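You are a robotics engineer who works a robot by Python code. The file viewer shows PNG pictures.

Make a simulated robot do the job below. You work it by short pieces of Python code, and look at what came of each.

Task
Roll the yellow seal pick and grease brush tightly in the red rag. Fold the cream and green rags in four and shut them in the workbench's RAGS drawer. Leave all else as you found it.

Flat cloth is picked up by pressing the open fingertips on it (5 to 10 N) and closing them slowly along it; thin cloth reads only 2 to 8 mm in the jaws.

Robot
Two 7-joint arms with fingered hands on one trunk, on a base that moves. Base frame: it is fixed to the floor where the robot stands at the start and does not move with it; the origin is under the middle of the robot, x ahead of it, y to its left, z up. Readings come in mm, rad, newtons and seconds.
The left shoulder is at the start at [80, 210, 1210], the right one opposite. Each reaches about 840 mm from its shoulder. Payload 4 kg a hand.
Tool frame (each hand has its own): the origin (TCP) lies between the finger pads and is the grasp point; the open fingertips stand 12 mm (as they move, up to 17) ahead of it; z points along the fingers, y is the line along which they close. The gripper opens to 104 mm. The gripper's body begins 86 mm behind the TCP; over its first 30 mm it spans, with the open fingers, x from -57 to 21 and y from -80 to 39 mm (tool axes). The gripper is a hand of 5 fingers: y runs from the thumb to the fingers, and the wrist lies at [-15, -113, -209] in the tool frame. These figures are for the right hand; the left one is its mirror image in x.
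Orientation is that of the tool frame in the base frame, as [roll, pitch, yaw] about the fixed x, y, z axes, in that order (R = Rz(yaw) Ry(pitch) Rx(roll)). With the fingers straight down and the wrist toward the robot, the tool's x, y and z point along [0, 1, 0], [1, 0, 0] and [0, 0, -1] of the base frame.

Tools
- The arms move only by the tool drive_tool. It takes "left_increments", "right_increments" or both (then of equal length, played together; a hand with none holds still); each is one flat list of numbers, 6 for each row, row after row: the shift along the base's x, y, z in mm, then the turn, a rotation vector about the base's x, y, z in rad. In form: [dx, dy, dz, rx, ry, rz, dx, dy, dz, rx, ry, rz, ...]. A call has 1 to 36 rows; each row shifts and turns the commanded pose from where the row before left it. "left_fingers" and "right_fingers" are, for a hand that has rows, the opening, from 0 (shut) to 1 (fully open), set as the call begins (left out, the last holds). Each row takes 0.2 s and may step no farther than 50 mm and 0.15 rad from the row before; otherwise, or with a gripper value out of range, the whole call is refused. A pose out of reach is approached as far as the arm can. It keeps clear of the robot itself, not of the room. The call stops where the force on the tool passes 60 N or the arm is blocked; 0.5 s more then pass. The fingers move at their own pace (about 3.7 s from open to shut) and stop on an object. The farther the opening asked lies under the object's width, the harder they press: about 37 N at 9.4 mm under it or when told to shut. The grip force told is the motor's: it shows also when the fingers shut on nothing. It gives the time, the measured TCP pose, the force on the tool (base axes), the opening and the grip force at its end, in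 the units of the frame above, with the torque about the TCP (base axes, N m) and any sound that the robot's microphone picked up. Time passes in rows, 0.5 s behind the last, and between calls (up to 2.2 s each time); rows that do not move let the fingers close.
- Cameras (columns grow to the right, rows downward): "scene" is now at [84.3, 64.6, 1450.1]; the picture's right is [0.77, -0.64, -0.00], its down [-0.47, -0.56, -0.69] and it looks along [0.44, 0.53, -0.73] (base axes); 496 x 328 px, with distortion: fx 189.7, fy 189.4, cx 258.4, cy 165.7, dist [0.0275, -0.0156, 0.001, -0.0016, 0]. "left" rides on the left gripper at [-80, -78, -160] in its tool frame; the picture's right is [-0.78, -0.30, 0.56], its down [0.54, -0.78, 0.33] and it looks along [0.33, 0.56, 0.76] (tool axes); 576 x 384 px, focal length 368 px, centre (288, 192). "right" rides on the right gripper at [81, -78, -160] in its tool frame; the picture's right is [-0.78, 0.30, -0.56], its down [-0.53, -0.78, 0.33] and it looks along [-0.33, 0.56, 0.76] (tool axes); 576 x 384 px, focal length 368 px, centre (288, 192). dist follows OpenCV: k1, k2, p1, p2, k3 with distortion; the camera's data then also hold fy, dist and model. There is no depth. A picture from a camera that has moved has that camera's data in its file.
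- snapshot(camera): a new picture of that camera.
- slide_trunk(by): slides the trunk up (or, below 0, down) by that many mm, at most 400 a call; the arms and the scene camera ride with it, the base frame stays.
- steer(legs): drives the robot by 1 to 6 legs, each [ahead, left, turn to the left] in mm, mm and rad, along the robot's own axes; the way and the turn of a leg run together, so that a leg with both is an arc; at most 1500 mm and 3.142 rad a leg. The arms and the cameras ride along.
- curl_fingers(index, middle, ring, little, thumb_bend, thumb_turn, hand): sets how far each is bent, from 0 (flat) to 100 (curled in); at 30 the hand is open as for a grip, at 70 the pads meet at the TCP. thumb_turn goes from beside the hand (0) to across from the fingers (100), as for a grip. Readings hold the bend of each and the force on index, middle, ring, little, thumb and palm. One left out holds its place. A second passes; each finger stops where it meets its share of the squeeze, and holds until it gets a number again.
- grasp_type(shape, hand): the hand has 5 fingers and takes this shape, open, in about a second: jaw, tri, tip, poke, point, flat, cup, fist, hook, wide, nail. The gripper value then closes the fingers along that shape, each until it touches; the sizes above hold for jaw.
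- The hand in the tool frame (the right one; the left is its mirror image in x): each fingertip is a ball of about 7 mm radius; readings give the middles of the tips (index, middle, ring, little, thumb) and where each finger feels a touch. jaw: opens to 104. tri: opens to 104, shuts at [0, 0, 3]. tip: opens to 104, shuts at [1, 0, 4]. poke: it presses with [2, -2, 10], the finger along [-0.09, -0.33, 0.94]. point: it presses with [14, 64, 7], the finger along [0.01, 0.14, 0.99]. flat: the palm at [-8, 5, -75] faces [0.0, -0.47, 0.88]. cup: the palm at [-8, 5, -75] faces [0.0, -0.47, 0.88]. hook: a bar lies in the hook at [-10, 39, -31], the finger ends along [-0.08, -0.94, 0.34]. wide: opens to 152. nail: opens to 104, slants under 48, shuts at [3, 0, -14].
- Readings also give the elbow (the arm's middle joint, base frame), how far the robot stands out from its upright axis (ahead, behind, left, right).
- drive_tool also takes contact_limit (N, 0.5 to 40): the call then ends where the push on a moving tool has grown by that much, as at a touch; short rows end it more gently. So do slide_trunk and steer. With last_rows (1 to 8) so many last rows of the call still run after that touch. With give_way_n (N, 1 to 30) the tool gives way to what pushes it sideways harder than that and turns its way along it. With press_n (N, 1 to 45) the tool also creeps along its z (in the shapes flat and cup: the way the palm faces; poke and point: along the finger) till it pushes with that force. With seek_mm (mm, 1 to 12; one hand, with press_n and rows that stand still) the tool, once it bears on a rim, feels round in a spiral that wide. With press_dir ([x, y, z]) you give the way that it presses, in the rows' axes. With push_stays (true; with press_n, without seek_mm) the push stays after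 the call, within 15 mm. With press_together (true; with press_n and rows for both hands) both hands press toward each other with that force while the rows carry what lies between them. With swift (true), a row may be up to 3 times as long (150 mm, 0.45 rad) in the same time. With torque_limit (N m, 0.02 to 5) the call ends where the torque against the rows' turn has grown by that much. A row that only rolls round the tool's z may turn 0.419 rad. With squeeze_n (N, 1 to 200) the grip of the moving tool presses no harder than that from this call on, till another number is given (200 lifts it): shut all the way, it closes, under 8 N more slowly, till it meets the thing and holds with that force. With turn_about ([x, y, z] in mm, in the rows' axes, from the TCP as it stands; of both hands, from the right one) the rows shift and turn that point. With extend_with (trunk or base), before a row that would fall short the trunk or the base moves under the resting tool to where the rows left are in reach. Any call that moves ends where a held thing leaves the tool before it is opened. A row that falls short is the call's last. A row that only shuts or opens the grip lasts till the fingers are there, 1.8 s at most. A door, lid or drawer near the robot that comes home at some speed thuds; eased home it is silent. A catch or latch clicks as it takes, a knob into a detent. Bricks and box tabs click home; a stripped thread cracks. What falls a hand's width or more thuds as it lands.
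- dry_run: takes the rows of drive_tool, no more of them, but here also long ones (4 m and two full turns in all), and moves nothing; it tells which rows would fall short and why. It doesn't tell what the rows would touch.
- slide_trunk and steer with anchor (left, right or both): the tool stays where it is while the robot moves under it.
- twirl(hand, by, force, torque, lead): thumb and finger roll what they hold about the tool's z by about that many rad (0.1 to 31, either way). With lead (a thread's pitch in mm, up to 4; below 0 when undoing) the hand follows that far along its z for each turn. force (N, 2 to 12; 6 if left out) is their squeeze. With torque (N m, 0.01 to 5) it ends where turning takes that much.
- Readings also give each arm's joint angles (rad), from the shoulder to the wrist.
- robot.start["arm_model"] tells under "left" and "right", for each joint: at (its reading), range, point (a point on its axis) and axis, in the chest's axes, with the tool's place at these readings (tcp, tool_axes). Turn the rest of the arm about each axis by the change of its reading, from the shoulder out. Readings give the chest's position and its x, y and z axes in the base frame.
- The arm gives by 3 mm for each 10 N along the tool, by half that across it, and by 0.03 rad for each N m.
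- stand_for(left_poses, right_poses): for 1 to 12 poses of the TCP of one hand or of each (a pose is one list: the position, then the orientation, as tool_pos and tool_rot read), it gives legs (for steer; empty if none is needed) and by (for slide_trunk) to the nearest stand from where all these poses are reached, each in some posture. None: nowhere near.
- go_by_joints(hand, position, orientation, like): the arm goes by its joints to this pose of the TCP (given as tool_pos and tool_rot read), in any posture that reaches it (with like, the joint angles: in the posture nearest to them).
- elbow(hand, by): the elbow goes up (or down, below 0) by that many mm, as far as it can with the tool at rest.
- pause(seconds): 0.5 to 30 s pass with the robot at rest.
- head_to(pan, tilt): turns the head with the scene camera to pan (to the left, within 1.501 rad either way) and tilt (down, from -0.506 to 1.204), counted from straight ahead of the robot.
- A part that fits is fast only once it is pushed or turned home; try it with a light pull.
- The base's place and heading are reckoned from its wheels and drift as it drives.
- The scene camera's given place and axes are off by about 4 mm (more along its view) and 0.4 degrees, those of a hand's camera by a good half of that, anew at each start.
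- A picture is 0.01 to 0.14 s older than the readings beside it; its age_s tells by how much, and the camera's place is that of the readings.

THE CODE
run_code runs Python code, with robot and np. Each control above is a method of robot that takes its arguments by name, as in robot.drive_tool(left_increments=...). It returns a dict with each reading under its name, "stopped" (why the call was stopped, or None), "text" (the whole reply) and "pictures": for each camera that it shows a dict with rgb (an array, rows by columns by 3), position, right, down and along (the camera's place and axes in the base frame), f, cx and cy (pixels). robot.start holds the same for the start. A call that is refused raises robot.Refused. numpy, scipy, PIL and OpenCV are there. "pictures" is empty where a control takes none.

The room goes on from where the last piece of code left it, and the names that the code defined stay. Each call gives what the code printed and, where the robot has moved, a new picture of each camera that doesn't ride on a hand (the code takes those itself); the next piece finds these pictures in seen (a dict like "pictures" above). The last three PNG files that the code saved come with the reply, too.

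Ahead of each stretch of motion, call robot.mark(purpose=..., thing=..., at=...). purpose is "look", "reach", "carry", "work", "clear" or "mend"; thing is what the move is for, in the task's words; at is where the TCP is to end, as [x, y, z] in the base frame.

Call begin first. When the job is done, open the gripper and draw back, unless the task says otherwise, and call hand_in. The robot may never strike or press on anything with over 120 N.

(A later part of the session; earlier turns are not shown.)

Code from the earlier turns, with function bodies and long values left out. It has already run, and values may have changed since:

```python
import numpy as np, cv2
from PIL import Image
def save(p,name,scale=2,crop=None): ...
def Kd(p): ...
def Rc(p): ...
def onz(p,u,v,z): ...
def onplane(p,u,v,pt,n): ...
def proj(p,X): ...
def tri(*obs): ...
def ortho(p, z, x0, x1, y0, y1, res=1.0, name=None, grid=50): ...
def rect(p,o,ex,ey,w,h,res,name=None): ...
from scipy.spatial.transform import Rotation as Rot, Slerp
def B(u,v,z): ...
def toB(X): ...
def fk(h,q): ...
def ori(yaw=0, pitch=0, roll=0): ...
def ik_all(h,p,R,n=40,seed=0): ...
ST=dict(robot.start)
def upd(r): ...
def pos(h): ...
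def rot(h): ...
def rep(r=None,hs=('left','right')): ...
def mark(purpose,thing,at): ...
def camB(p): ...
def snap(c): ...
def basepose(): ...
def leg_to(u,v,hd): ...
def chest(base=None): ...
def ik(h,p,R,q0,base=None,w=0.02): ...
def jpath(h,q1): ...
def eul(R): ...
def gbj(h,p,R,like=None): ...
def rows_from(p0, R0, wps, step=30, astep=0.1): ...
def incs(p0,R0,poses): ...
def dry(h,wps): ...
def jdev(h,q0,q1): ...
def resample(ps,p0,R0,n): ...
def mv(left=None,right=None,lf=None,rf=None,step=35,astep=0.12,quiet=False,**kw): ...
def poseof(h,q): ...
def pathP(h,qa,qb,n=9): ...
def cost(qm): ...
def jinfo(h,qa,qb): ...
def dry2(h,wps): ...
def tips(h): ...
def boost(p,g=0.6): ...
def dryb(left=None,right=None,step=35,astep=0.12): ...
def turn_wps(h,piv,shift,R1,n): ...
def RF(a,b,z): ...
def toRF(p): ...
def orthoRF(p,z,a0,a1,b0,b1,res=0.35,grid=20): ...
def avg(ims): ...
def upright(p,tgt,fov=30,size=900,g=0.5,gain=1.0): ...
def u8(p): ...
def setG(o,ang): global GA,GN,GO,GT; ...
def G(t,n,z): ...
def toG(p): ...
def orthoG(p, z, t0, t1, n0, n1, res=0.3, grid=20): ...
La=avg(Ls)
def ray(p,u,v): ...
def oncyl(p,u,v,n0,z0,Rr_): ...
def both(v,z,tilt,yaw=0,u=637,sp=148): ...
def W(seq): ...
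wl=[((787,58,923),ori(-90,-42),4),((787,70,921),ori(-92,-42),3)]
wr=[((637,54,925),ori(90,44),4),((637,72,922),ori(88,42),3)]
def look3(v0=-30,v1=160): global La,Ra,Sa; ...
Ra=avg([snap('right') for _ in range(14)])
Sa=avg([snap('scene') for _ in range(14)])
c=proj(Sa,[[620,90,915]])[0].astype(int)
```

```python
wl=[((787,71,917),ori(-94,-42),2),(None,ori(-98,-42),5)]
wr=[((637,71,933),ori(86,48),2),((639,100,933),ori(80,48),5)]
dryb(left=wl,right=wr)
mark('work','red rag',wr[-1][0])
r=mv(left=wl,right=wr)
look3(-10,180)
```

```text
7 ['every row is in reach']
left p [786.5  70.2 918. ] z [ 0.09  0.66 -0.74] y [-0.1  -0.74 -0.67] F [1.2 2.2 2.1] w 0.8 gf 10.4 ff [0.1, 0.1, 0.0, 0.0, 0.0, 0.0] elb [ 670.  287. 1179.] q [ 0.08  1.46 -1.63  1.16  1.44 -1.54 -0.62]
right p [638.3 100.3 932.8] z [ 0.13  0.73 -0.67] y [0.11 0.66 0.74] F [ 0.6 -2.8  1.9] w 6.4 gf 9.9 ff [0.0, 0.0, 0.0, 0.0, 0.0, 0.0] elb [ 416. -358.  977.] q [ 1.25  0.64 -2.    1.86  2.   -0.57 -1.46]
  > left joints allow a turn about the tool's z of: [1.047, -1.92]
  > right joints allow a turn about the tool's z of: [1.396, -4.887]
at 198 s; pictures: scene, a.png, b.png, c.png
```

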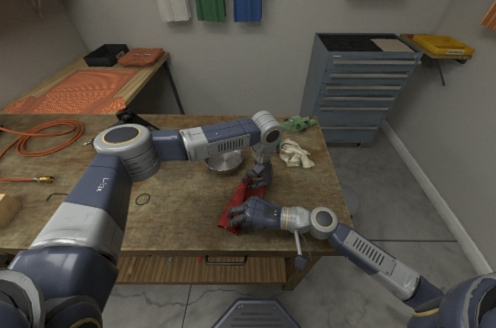

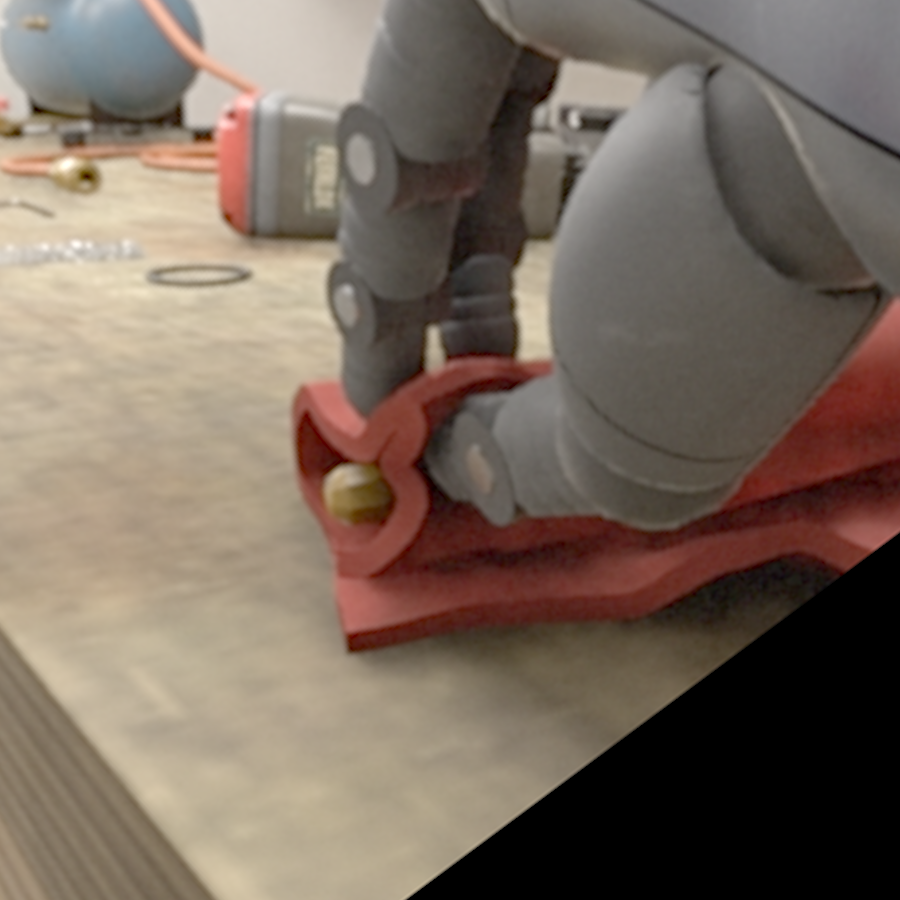

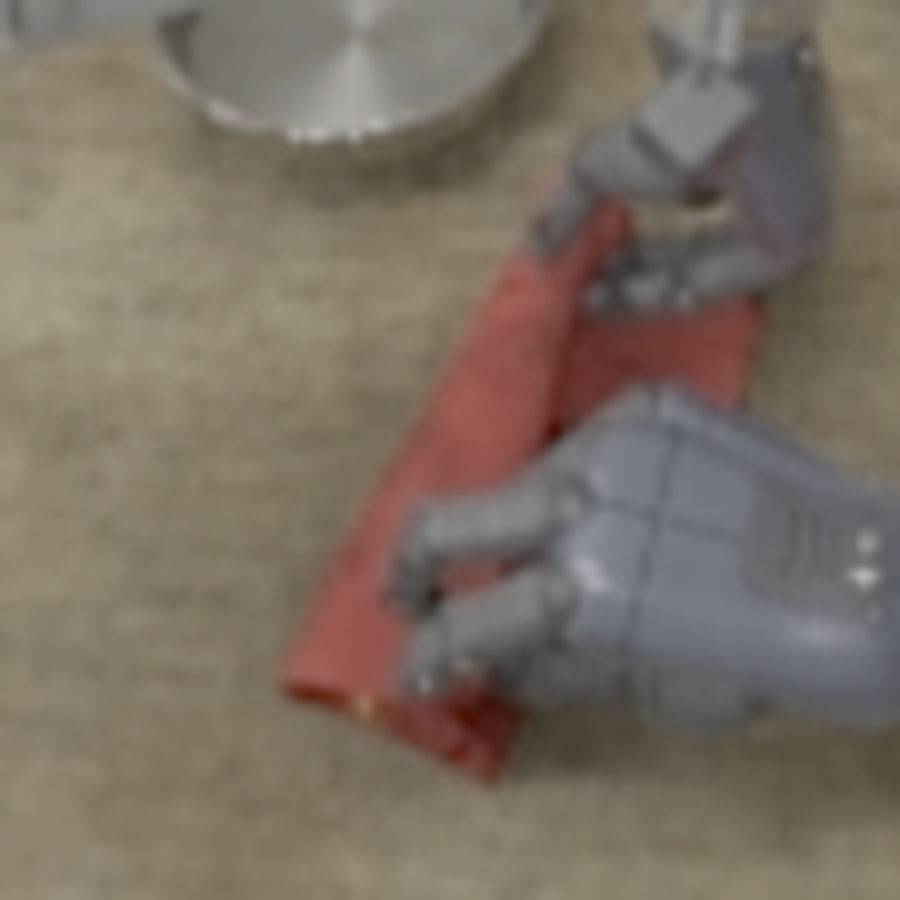

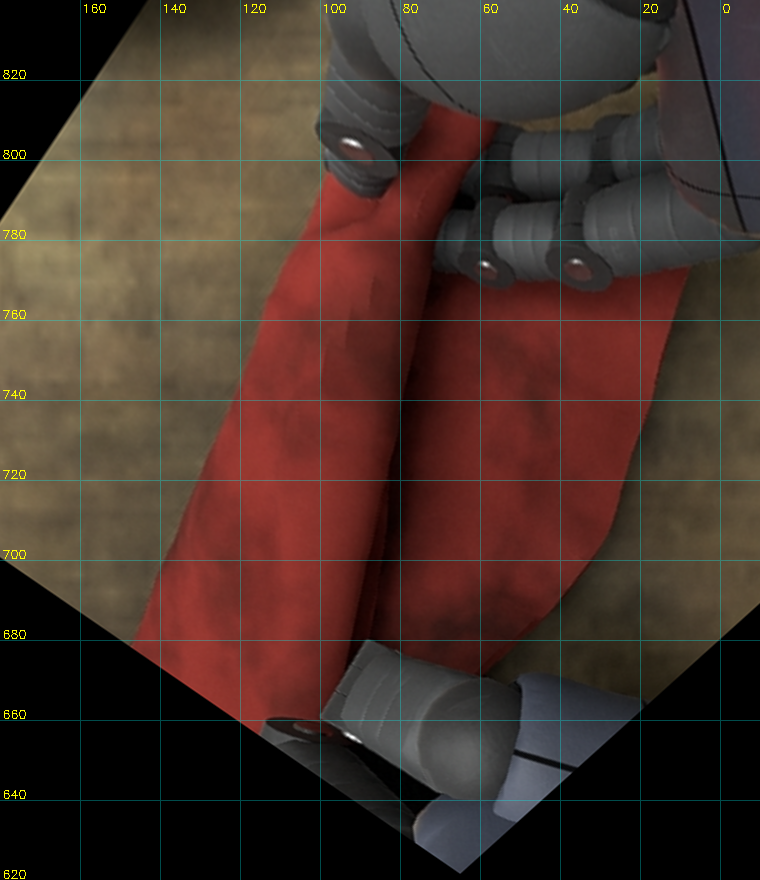

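```python
Ra=avg([snap('right') for _ in range(14)]); Sa=avg([snap('scene') for _ in range(14)])
Image.fromarray(upright(Ra,(626,112,914),16,1000,0.6,2.2)).save('a.png')
c=proj(Sa,[[625,110,915]])[0].astype(int); print(c); save(boost(u8(Sa),0.55),'b.png',24,(c[0]-20,c[1]-15,c[0]+20,c[1]+15))
save(boost(u8(Ra),0.5),'c.png',9,(170,210,300,320))
print(tips('right').round(0)[[0,1,4]],tips('left').round(0)[[0,1,4]], Ra['position'])
```

```text
[232 230]
[[631. 109. 935.]
 [649. 107. 939.]
 [640.  97. 925.]] [[778.  70. 911.]
 [797.  70. 913.]
 [789.  82. 925.]] [528.636 -53.579 981.9  ]
at 198 s; pictures: a.png, b.png, c.png
```

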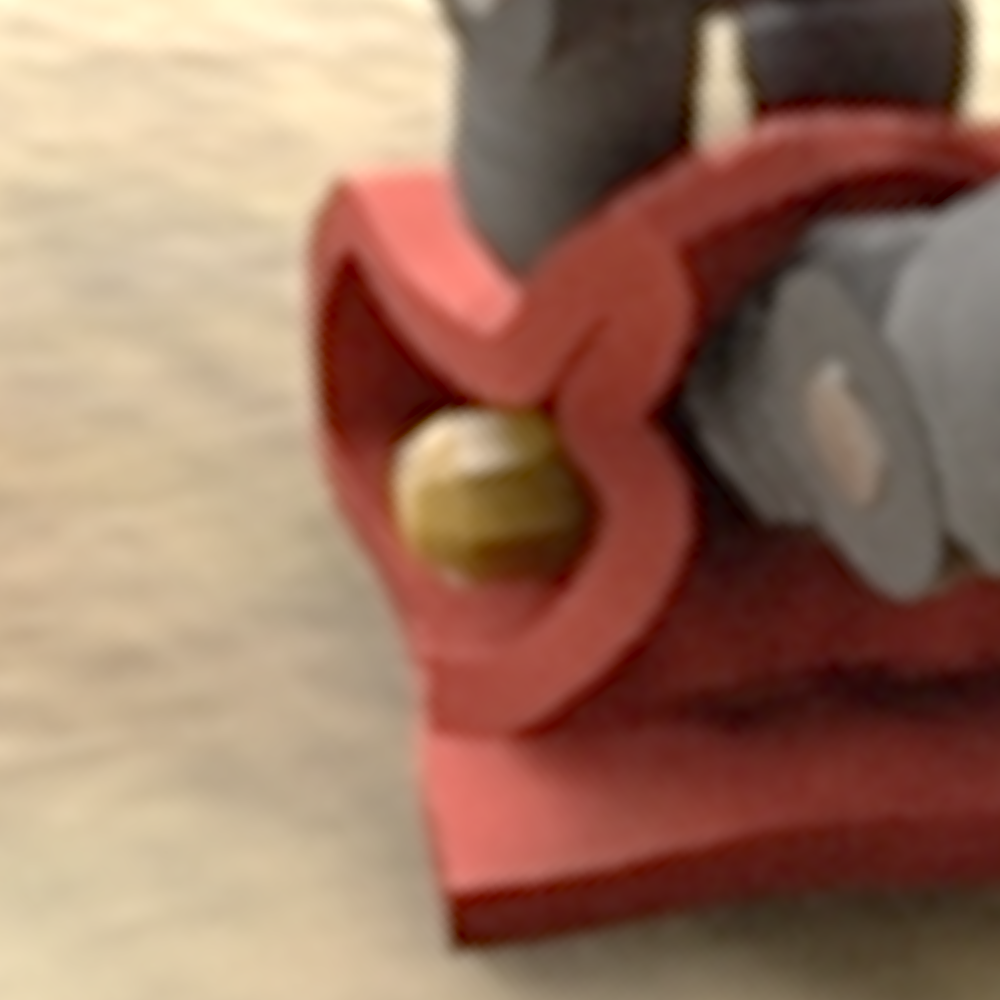

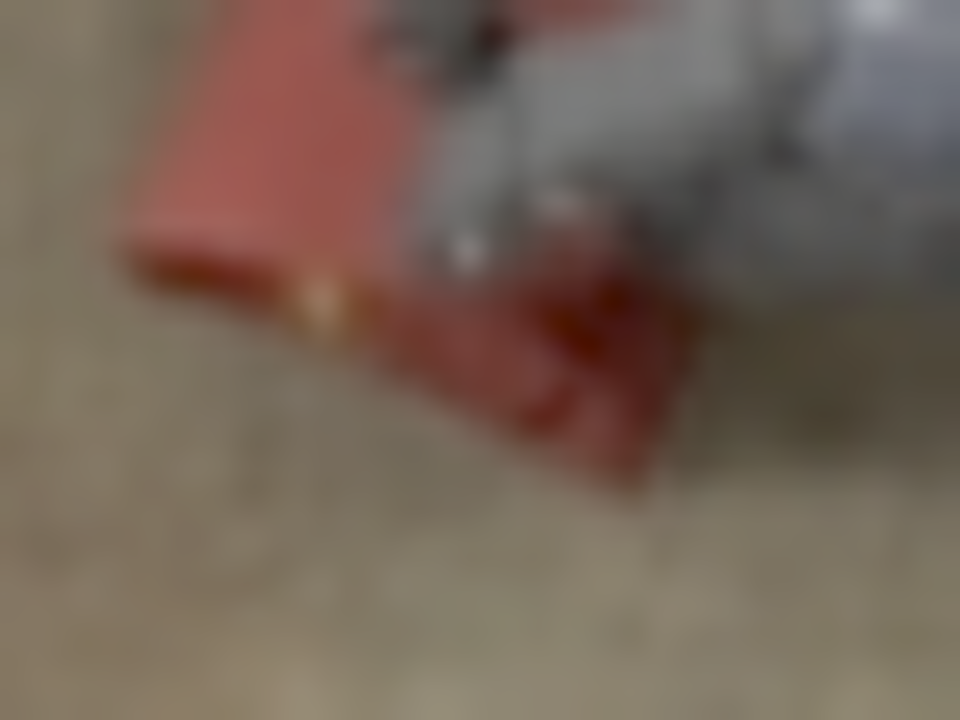

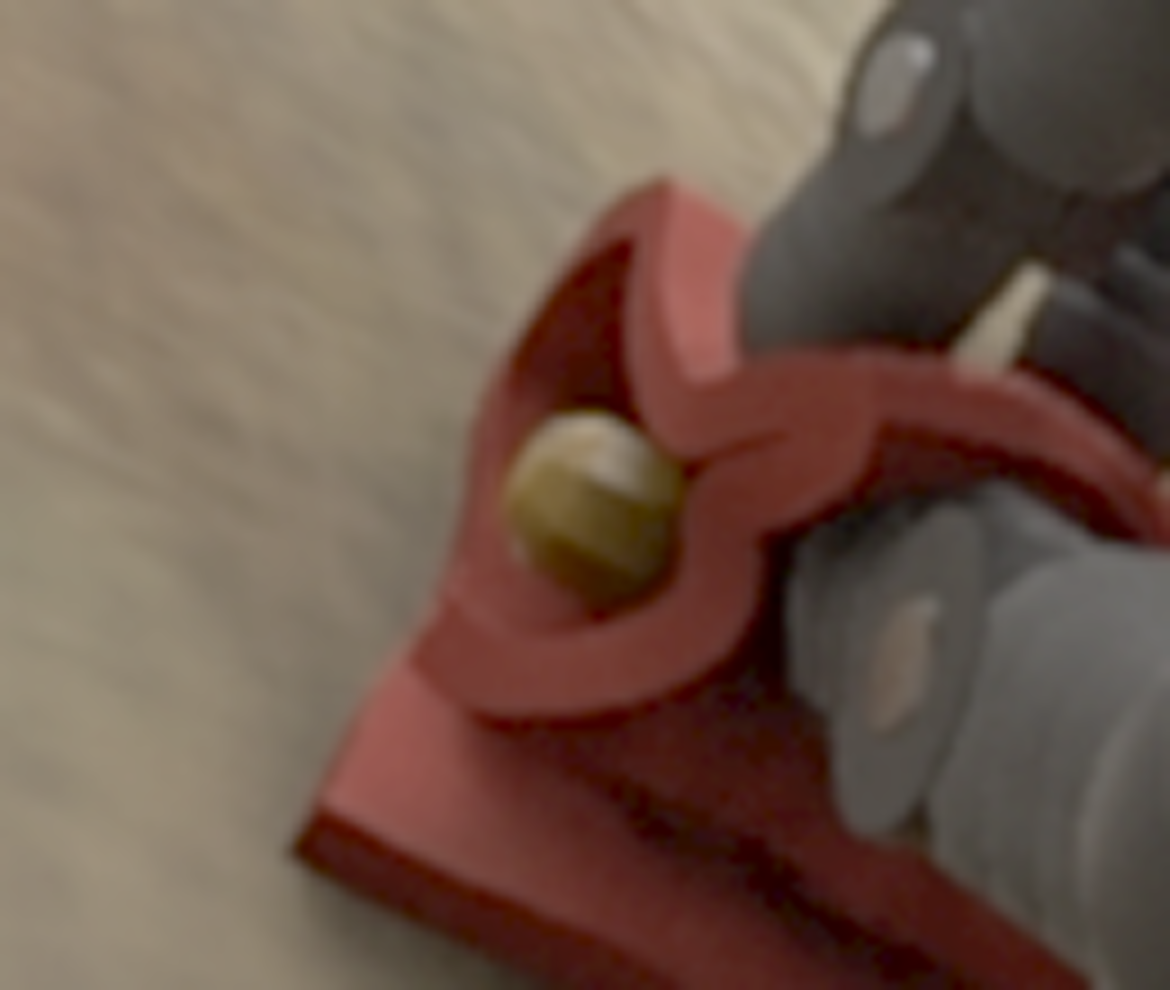

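```python
f=lambda x,y:(170+x/9,210+y/9)
s=lambda x,y:(212+x/24,215+y/24)
print('butt',tri((Ra,*f(570,505)),(Sa,*s(320,305))), onz(Ra,*f(570,505),910))
print('tail corner',tri((Ra,*f(310,830)),(Sa,*s(635,490))), onz(Ra,*f(295,850),900),onz(Ra,*f(320,805),904))
print('stub tip',onz(Ra,*f(415,660),904),onz(Ra,*f(450,595),908))
print('apex',tri((Ra,*f(668,180)),(Sa,*s(130,250))))
for uv in ((1120,660),):pass
# silhouettes of the roll from the left camera and the scene
Image.fromarray(np.hstack([ortho(La,916,600,840,-10,180,0.3,None,20),ortho(u8(Sa),916,600,840,-10,180,0.3,None,20)])).save('a.png')
```

```text
butt (array([636.7, 132.5, 905.3]), [0.5, 0.5]) [629.436 120.89  910.   ]
tail corner (array([614.8,  93.2, 898.9]), [2.0, 2.0]) [609.987  88.526 900.   ] [608.389  86.453 904.   ]
stub tip [618.398 105.305 904.   ] [618.24  106.307 908.   ]
apex (array([637.5, 152.7, 922.1]), [0.6, 0.6])
at 198 s; pictures: a.png
```

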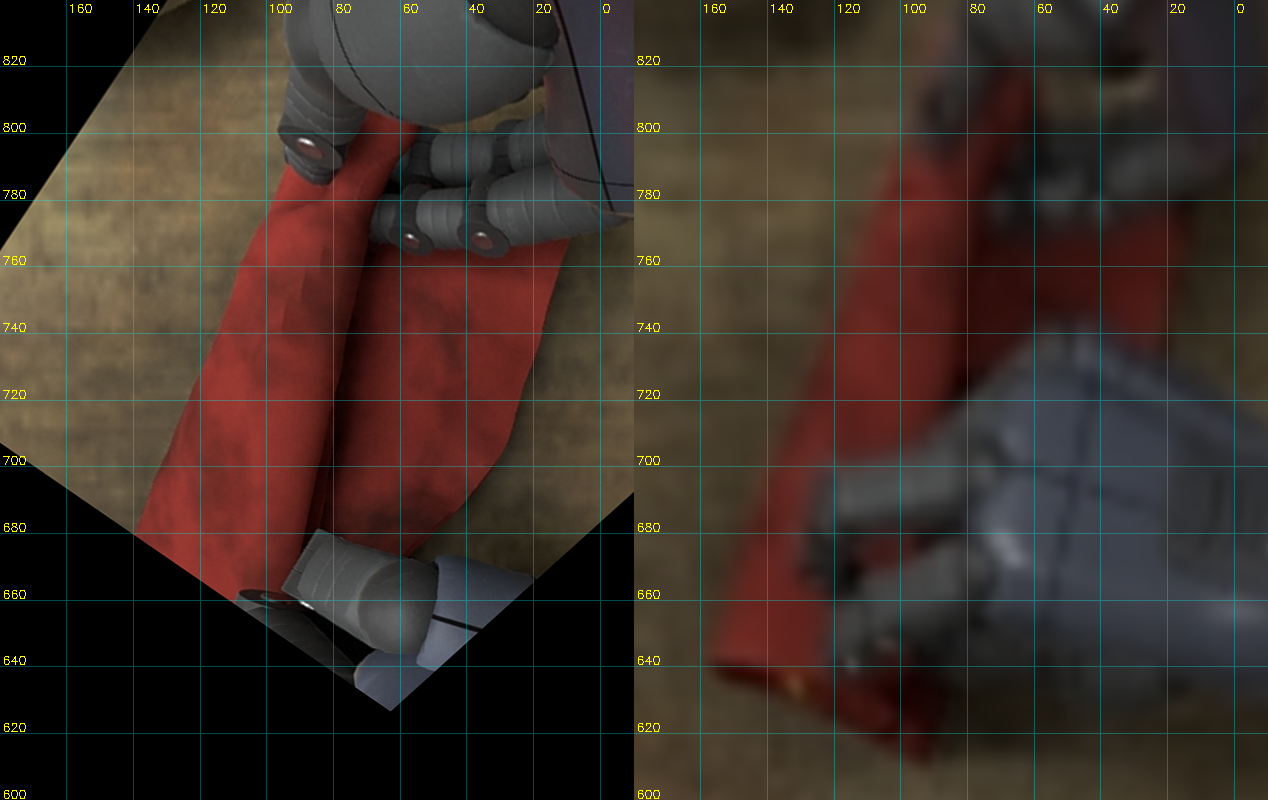

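```python
wl=[((786.5,70,917.5),ori(-101,-42),3),(None,ori(-108,-42),5)]
wr=[((639,101,946),ori(78,56),3),((646,127,945),ori(70,56),5)]
dryb(left=wl,right=wr)
mark('mend','red rag',wr[-1][0])
r=mv(left=wl,right=wr)
def look4(tgt):
    global Ra,Sa,La
    Ra=avg([snap('right') for _ in range(8)]); Sa=avg([snap('scene') for _ in range(8)]); La=snap('left')
    Image.fromarray(upright(Ra,tgt,30,900,0.55,1.8)).save('a.png')
    c=proj(Sa,[[715,tgt[1]-25,915]])[0].astype(int); save(boost(u8(Sa),0.55),'b.png',10,(c[0]-45,c[1]-45,c[0]+45,c[1]+45))
    Image.fromarray(np.hstack([ortho(La,916,600,840,-10,190,0.3,None,20),ortho(u8(Sa),916,600,840,-10,190,0.3,None,20)])).save('c.png')
look4((645,132,918))
```

```text
8 ['every row is in reach']
left p [786.4  70.5 917.8] z [ 0.2   0.64 -0.74] y [-0.23 -0.71 -0.67] F [-0.6  1.3  4.6] w 0.8 gf 10.3 ff [0.0, 0.0, 0.0, 0.0, 0.1, 0.0] elb [ 669.  290. 1178.] q [ 0.09  1.45 -1.63  1.2   1.42 -1.54 -0.76]
right p [646.2 126.7 945. ] z [ 0.28  0.78 -0.56] y [0.19 0.53 0.83] F [ 1.  -2.3 -1.6] w 6.4 gf 10.2 ff [0.1, 0.0, 0.1, 0.1, 0.0, 0.1] elb [ 373. -320.  948.] q [ 1.47  0.46 -2.2   1.86  2.04 -0.43 -1.66]
  > left joints allow a turn about the tool's z of: [1.047, -2.967]
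  > right joints allow a turn about the tool's z of: [3.665, -5.061]
at 200 s; pictures: scene, a.png, b.png, c.png
```

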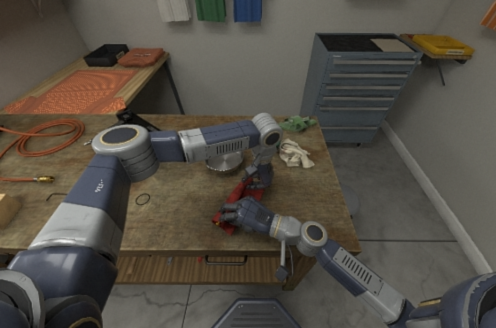

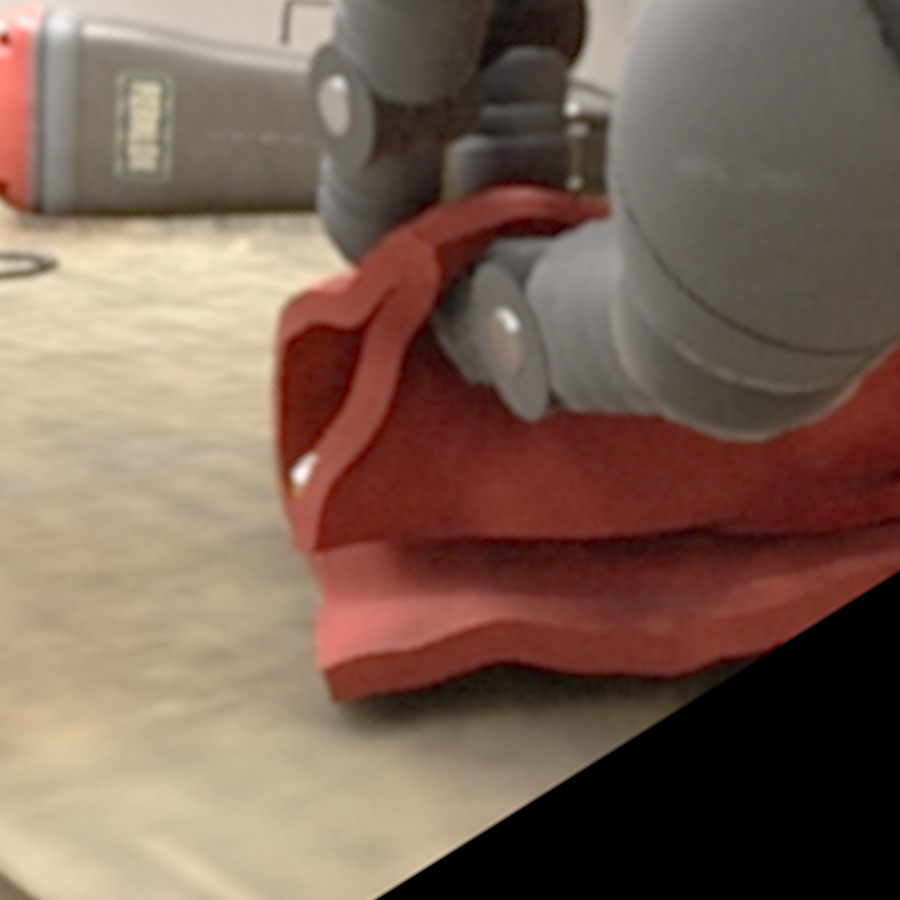

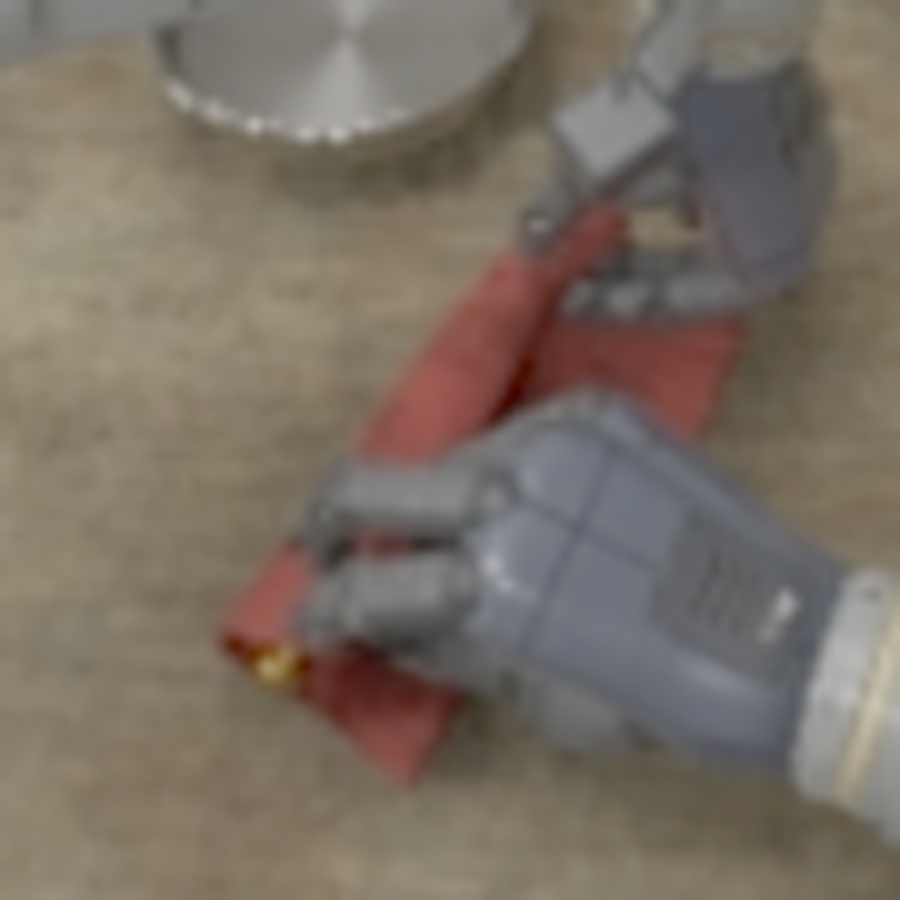

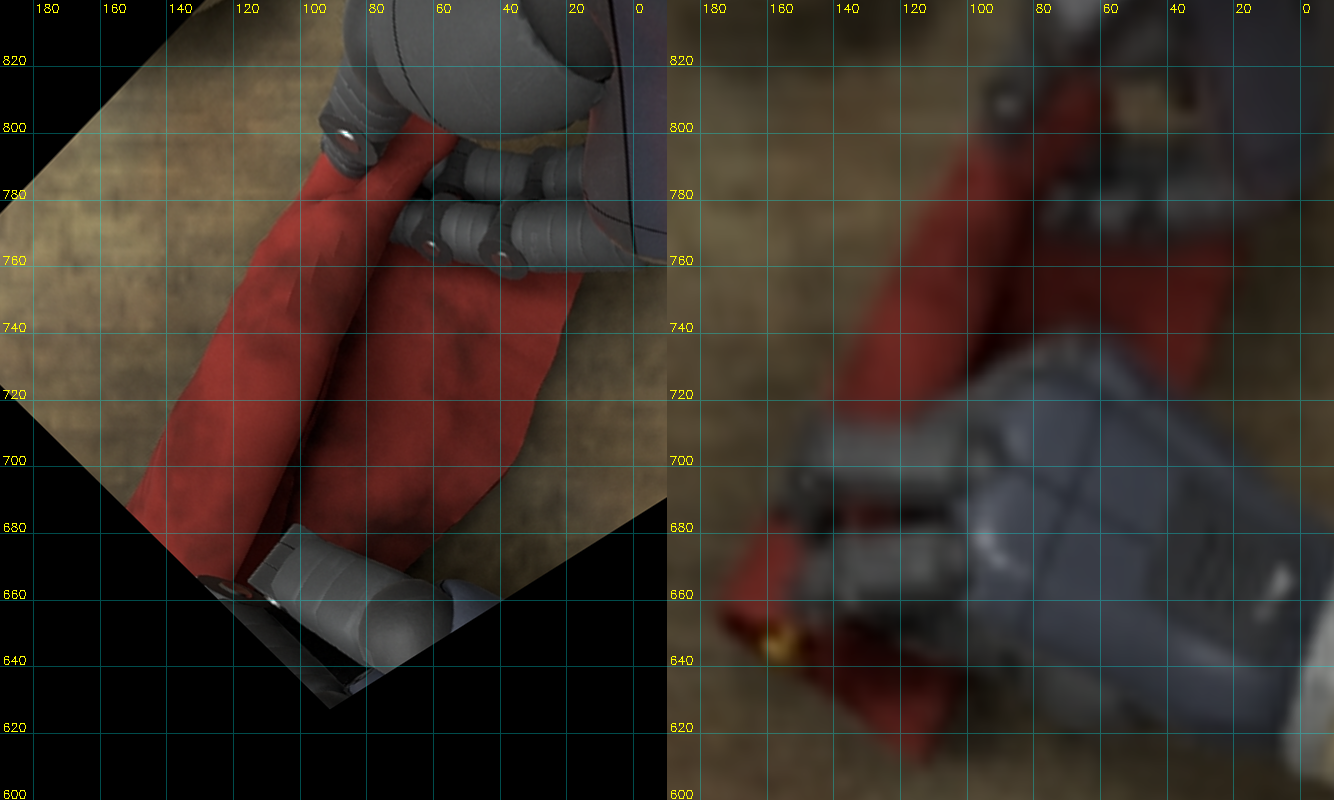

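```python
wr=[((645,124,936),ori(68,47),3),((644,122,927),ori(66,40),3)]
dry('right',wr)
mark('work','red rag',wr[-1][0])
r=mv(right=wr)
Rb=avg([snap('right') for _ in range(6)]); A1=upright(Rb,(640,135,915),30,900,0.55,1.8)
p=pos('right'); z=rot('right')[:,2]
mark('clear','red rag',p-32*z+np.array([0,0,6]))
r=mv(right=[(p+np.array([0,0,3]),None,4),(p-32*z+np.array([0,0,6]),ori(64,30),4)],rf=24/104)
look4((640,130,915))
Image.fromarray(np.hstack([A1,np.array(Image.open('a.png'))])).save('a.png')
for n in('b.png','c.png'): Image.open(n).copy().save(n)
```

```text
6 every row is in reach
right fingertips at the last pose, as now bent (base frame): [[539.0, 367.0, 929.0], [557.0, 369.0, 933.0], [572.0, 313.0, 975.0], [584.0, 309.0, 977.0], [550.0, 354.0, 920.0]]
right p [643.6 121.6 927. ] z [ 0.26  0.59 -0.77] y [0.32 0.7  0.64] F [ 0.2 -0.8  1.8] w 6.4 gf 9.9 ff [0.0, 0.1, 0.1, 0.0, 0.0, 0.0] elb [ 574. -373. 1104.] q [ 0.73  1.17 -2.22  2.01  2.22  0.4  -1.21]
  > right joints allow a turn about the tool's z of: [2.269, -5.061]
right p [635.4 103.2 958.3] z [ 0.22  0.45 -0.87] y [0.38 0.78 0.5 ] F [ 0.4  0.5 -2.1] w 22.8 gf 0.1 ff [0.0, 0.0, 0.1, 0.1, 0.0, 0.0] elb [ 622. -345. 1219.] q [ 0.55  1.56 -2.2   2.18  2.71  0.58 -1.27]
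  > right joints allow a turn about the tool's z of: [0.349, -4.189]
at 205 s; pictures: scene, a.png, b.png, c.png
```

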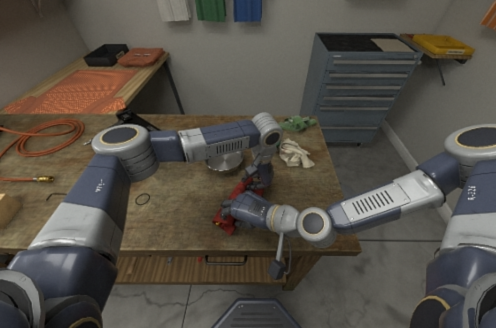

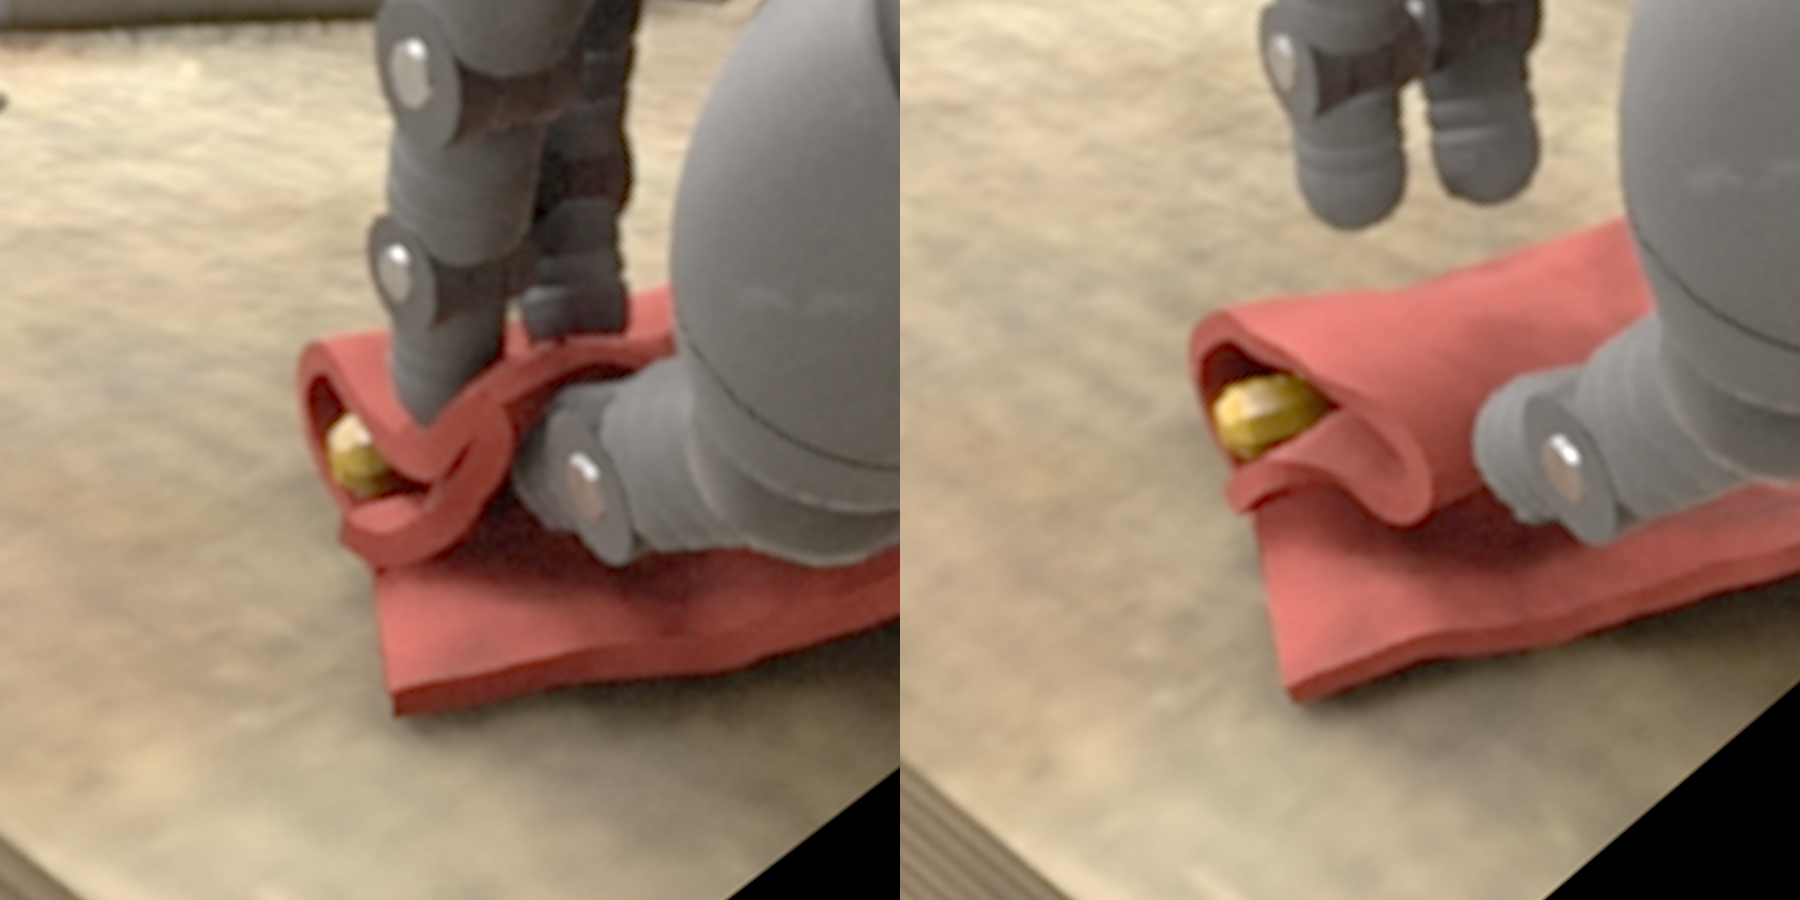

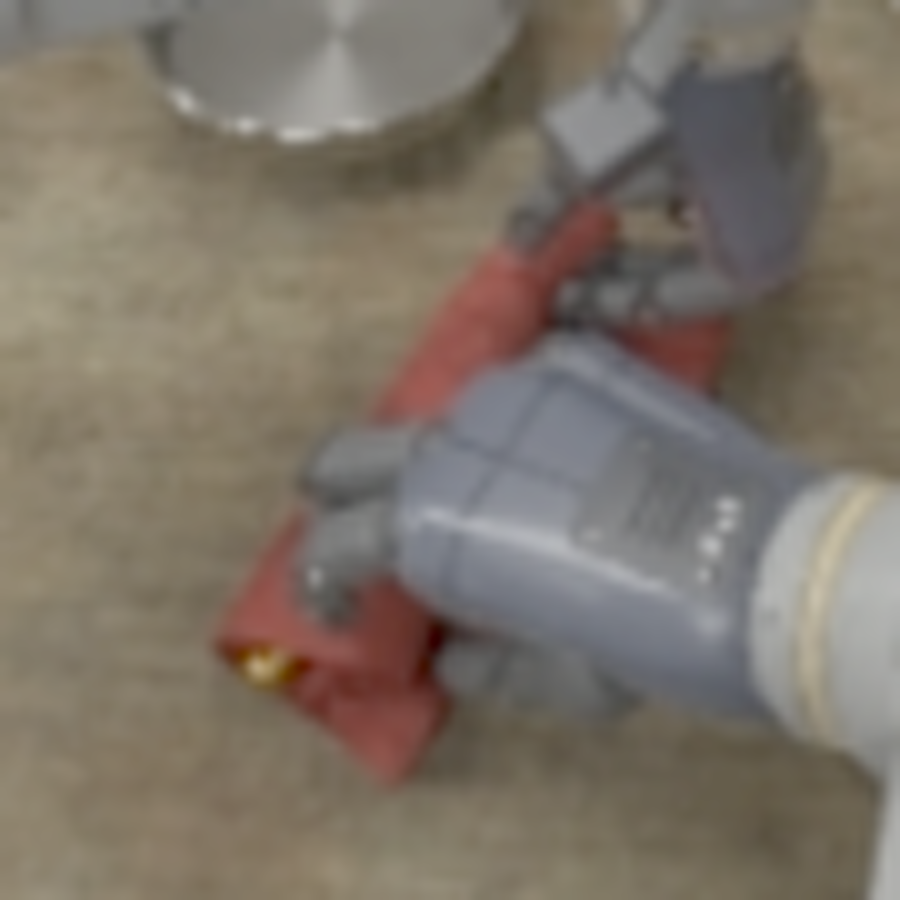

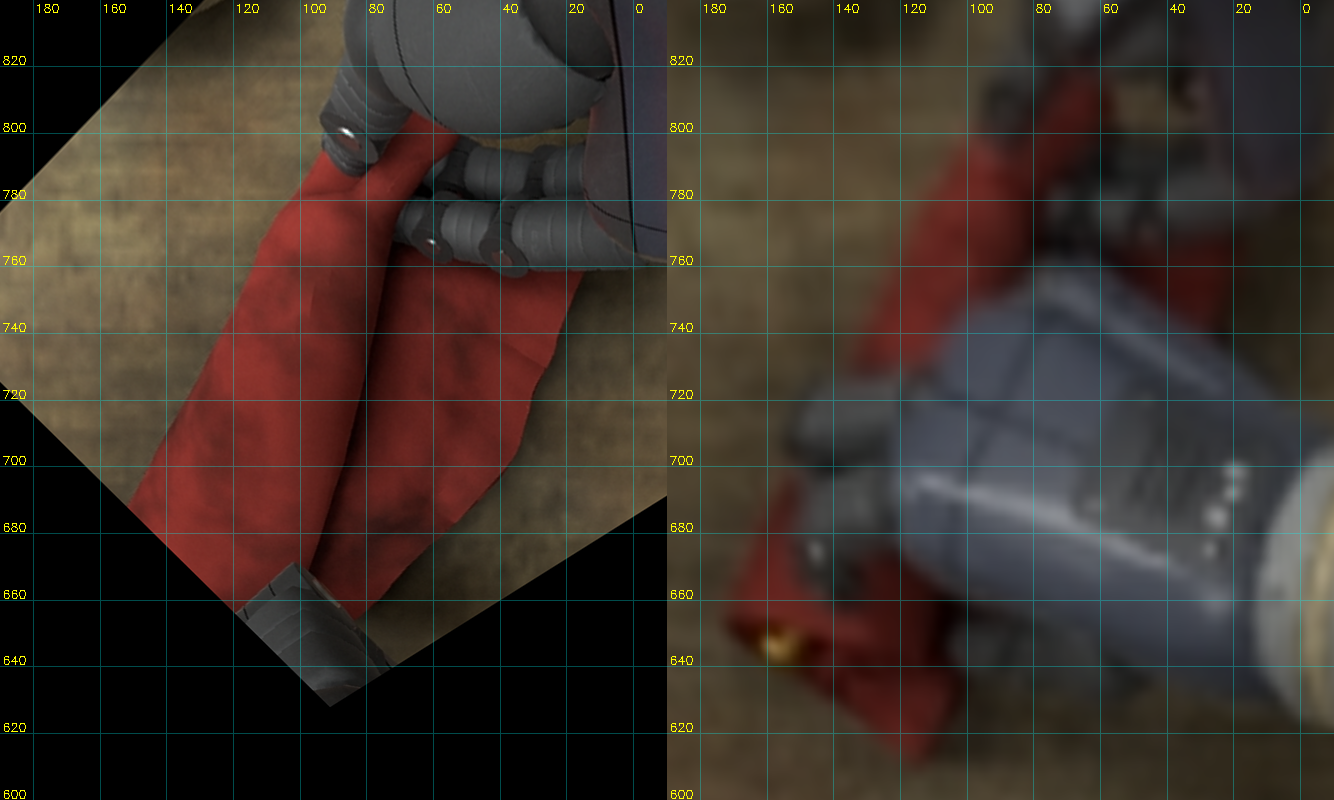

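```python
mark('mend','red rag',(640,60,900))
upd(robot.grasp_type(shape='flat',hand='right'))
T=tips('right'); Rt=rot('right'); p=pos('right')
TF=(T-p)@Rt; print(TF.round(1)); print(T.round(0)); print(ST['right_bend'])
nrm=np.array([0,-0.47,0.88]);nrm/=np.linalg.norm(nrm); dd=np.array([0,nrm[2],-nrm[1]]); palm=np.array([-8,5,-75.])
print('along',((TF-palm)@dd).round(1),'below plane',((TF-palm)@nrm).round(1))
Ra=avg([snap('right') for _ in range(6)]); Sa=avg([snap('scene') for _ in range(6)]); La=snap('left')
save(boost(u8(Ra),0.6),'a.png',2)
Image.fromarray(np.hstack([ortho(p_,904,590,840,-10,190,0.35,None,20) for p_ in (La,boost(u8(Ra),0.6) if isinstance(boost(u8(Ra),0.6),dict) else u8(Ra),u8(Sa))])).save('c.png')
```

```text
[[ 11.8  94.7 -22.4]
 [-11.1  99.  -12.9]
 [-31.6  89.4 -16.1]
 [-56.6  65.1 -27.3]
 [ 45.7  53.1 -45.9]]
[[ 655.  172. 1025.]
 [ 680.  169. 1019.]
 [ 694.  152. 1017.]
 [ 705.  117. 1015.]
 [ 604.  144. 1024.]]
[3.0, 5.0, 7.0, 17.0, 34.0, 23.0]
along [103.9 112.2 102.2  75.5  56.1] below plane [ 4.1 10.5 12.2 13.8  3. ]
at 206 s; pictures: scene, a.png, c.png
```

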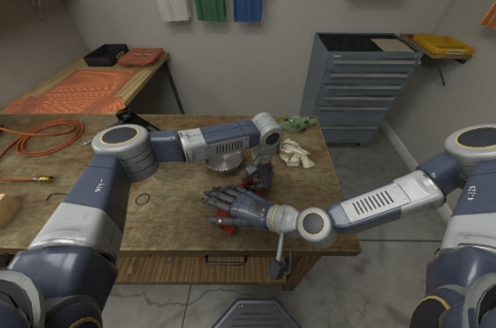

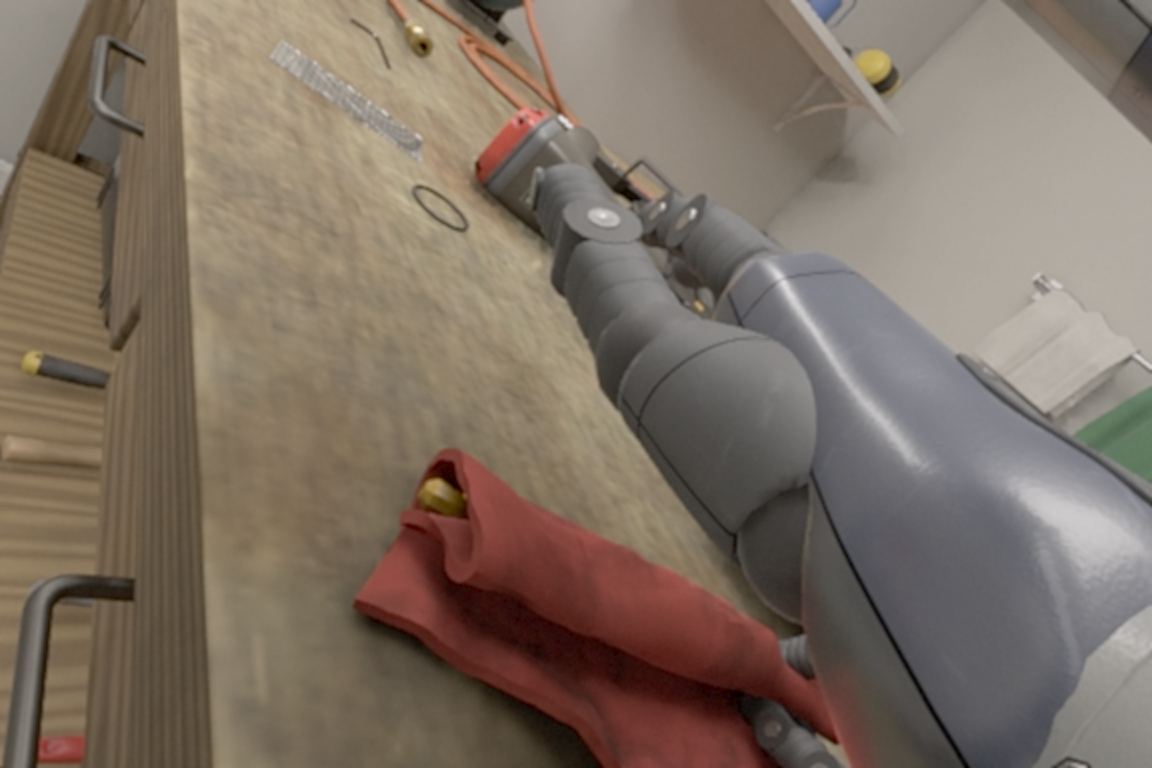

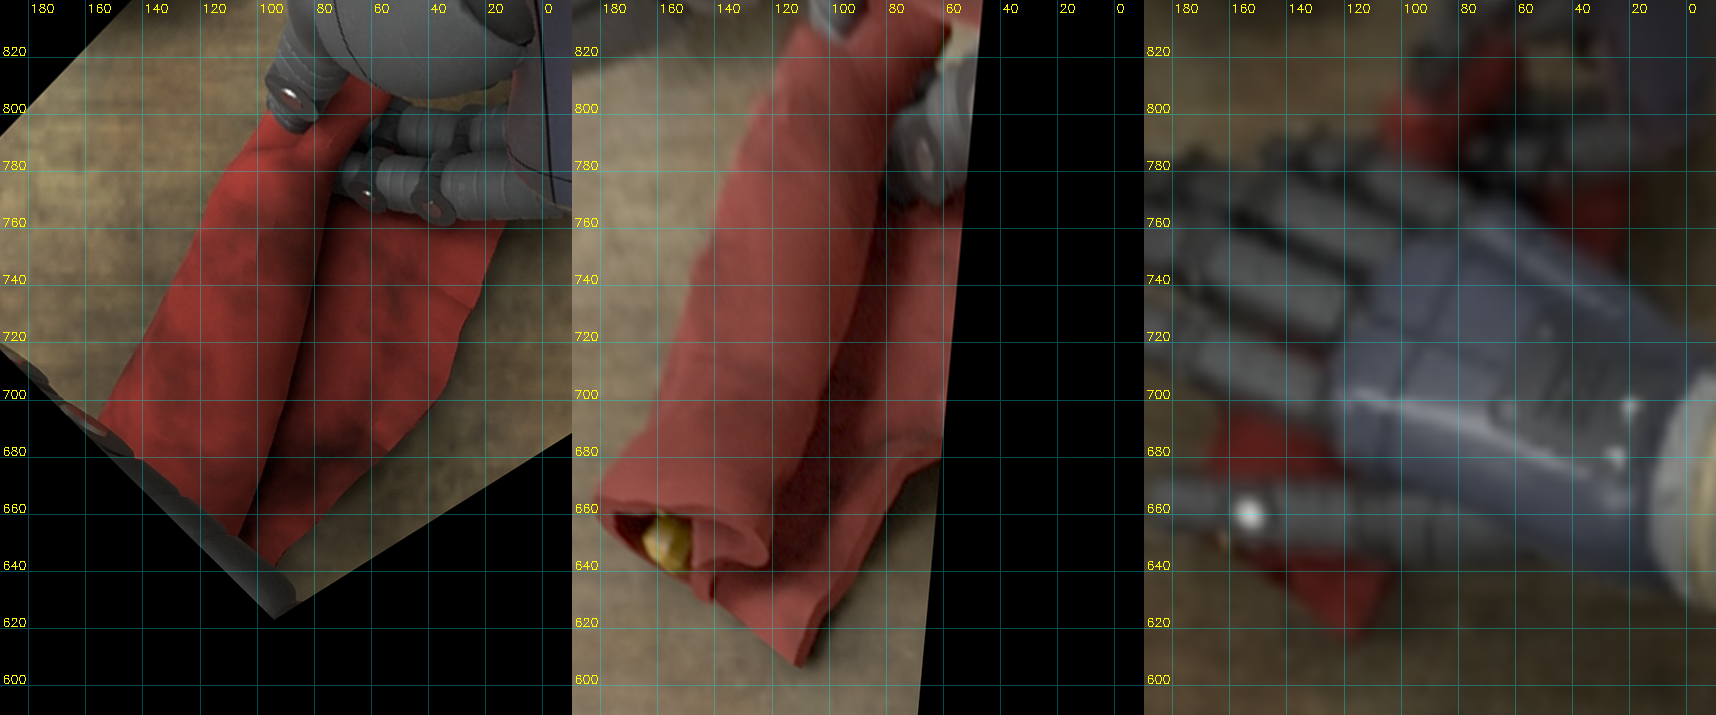

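```python
MID=TF[1].copy()
def at_tip(tip,R,off=MID): return np.array(tip,float)-R@off
R0=ori(64,2); p0=at_tip((678,76,925),R0); p1=at_tip((678,76,912),R0)
Rz=lambda a:Rot.from_euler('z',a,degrees=True).as_matrix()
piv=pos('left').copy(); sh=np.array([783,-62,piv[2]])-piv
def M(p,R,f): return (piv+sh*f+Rz(28*f)@(np.array(p)-piv),Rz(28*f)@R)
fs=np.linspace(0,1,9)[1:]
wr=[(at_tip((672,70,985),ori(64,14)),ori(64,14),4),(p0,R0,4),(p1,R0,1)]+[(*M(p1,R0,f),1) for f in fs]
wl=[(None,None,9)]+[(*M(pos('left'),rot('left'),f),1) for f in fs]
print(p0,wr[-1][0]); dryb(left=wl,right=wr)
print(ST['arm_model']['right'] if 0 else [ (j['range']) for j in robot.start['arm_model']['right']['joints']] if 'joints' in robot.start['arm_model']['right'] else robot.start['arm_model']['right'].keys())
```

```text
[624.848  -7.656 908.653] [ 676.624 -207.017  895.653]
17 ["right hand would fall short: row 3, 4, 5, 6, 7, 8 (row 3: the arm would meet the robot's body; short by 9.0 mm and 0.017 rad; another posture of the arm reaches the last pose; with extend_with the robot looks for a place from which the rows are in reach)"]
dict_keys(['at', 'range', 'point', 'axis', 'slides', 'tcp', 'tool_axes'])
at 206 s; pictures: scene
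```

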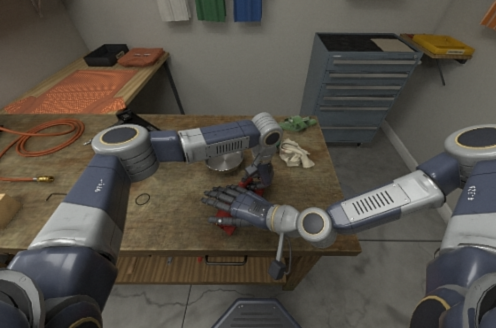

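```python
print(np.round(robot.start['arm_model']['right']['range'],2))
for yaw,pit in ((75,2),(85,2),(85,10),(95,5),(75,12)):
    R0=ori(yaw,pit); p0=at_tip((678,76,925),R0); p1=at_tip((678,76,912),R0)
    Rm=ori((yaw+64)/2,(30+pit)/2)
    wr=[(at_tip((676,90,985),Rm),Rm,4),(p0,R0,4),(p1,R0,1)]+[(*M(p1,R0,f),1) for f in fs]
    print(yaw,pit,end=' '); dryb(left=wl,right=wr)
```

```text
[[-1.87  1.87]
 [-1.15  2.16]
 [-2.57  2.57]
 [ 0.03  2.57]
 [-2.86  2.86]
 [-2.01  2.01]
 [-3.    3.  ]]
75 2 17 ["right hand would fall short: row 4, 5, 6, 7, 8 (row 4: the arm would meet the robot's body; short by 24.0 mm and 0.07 rad; another posture of the arm reaches the last pose; with extend_with the robot looks for a place from which the rows are in reach)"]
85 2 17 ["right hand would fall short: row 4, 5, 6, 7, 8 (row 4: the arm would meet the robot's body; short by 23.0 mm and 0.07 rad; another posture of the arm reaches the last pose; with extend_with the robot looks for a place from which the rows are in reach)"]
85 10 17 ['every row is in reach']
95 5 17 ['every row is in reach']
75 12 17 ['every row is in reach']
at 206 s; pictures: scene
```

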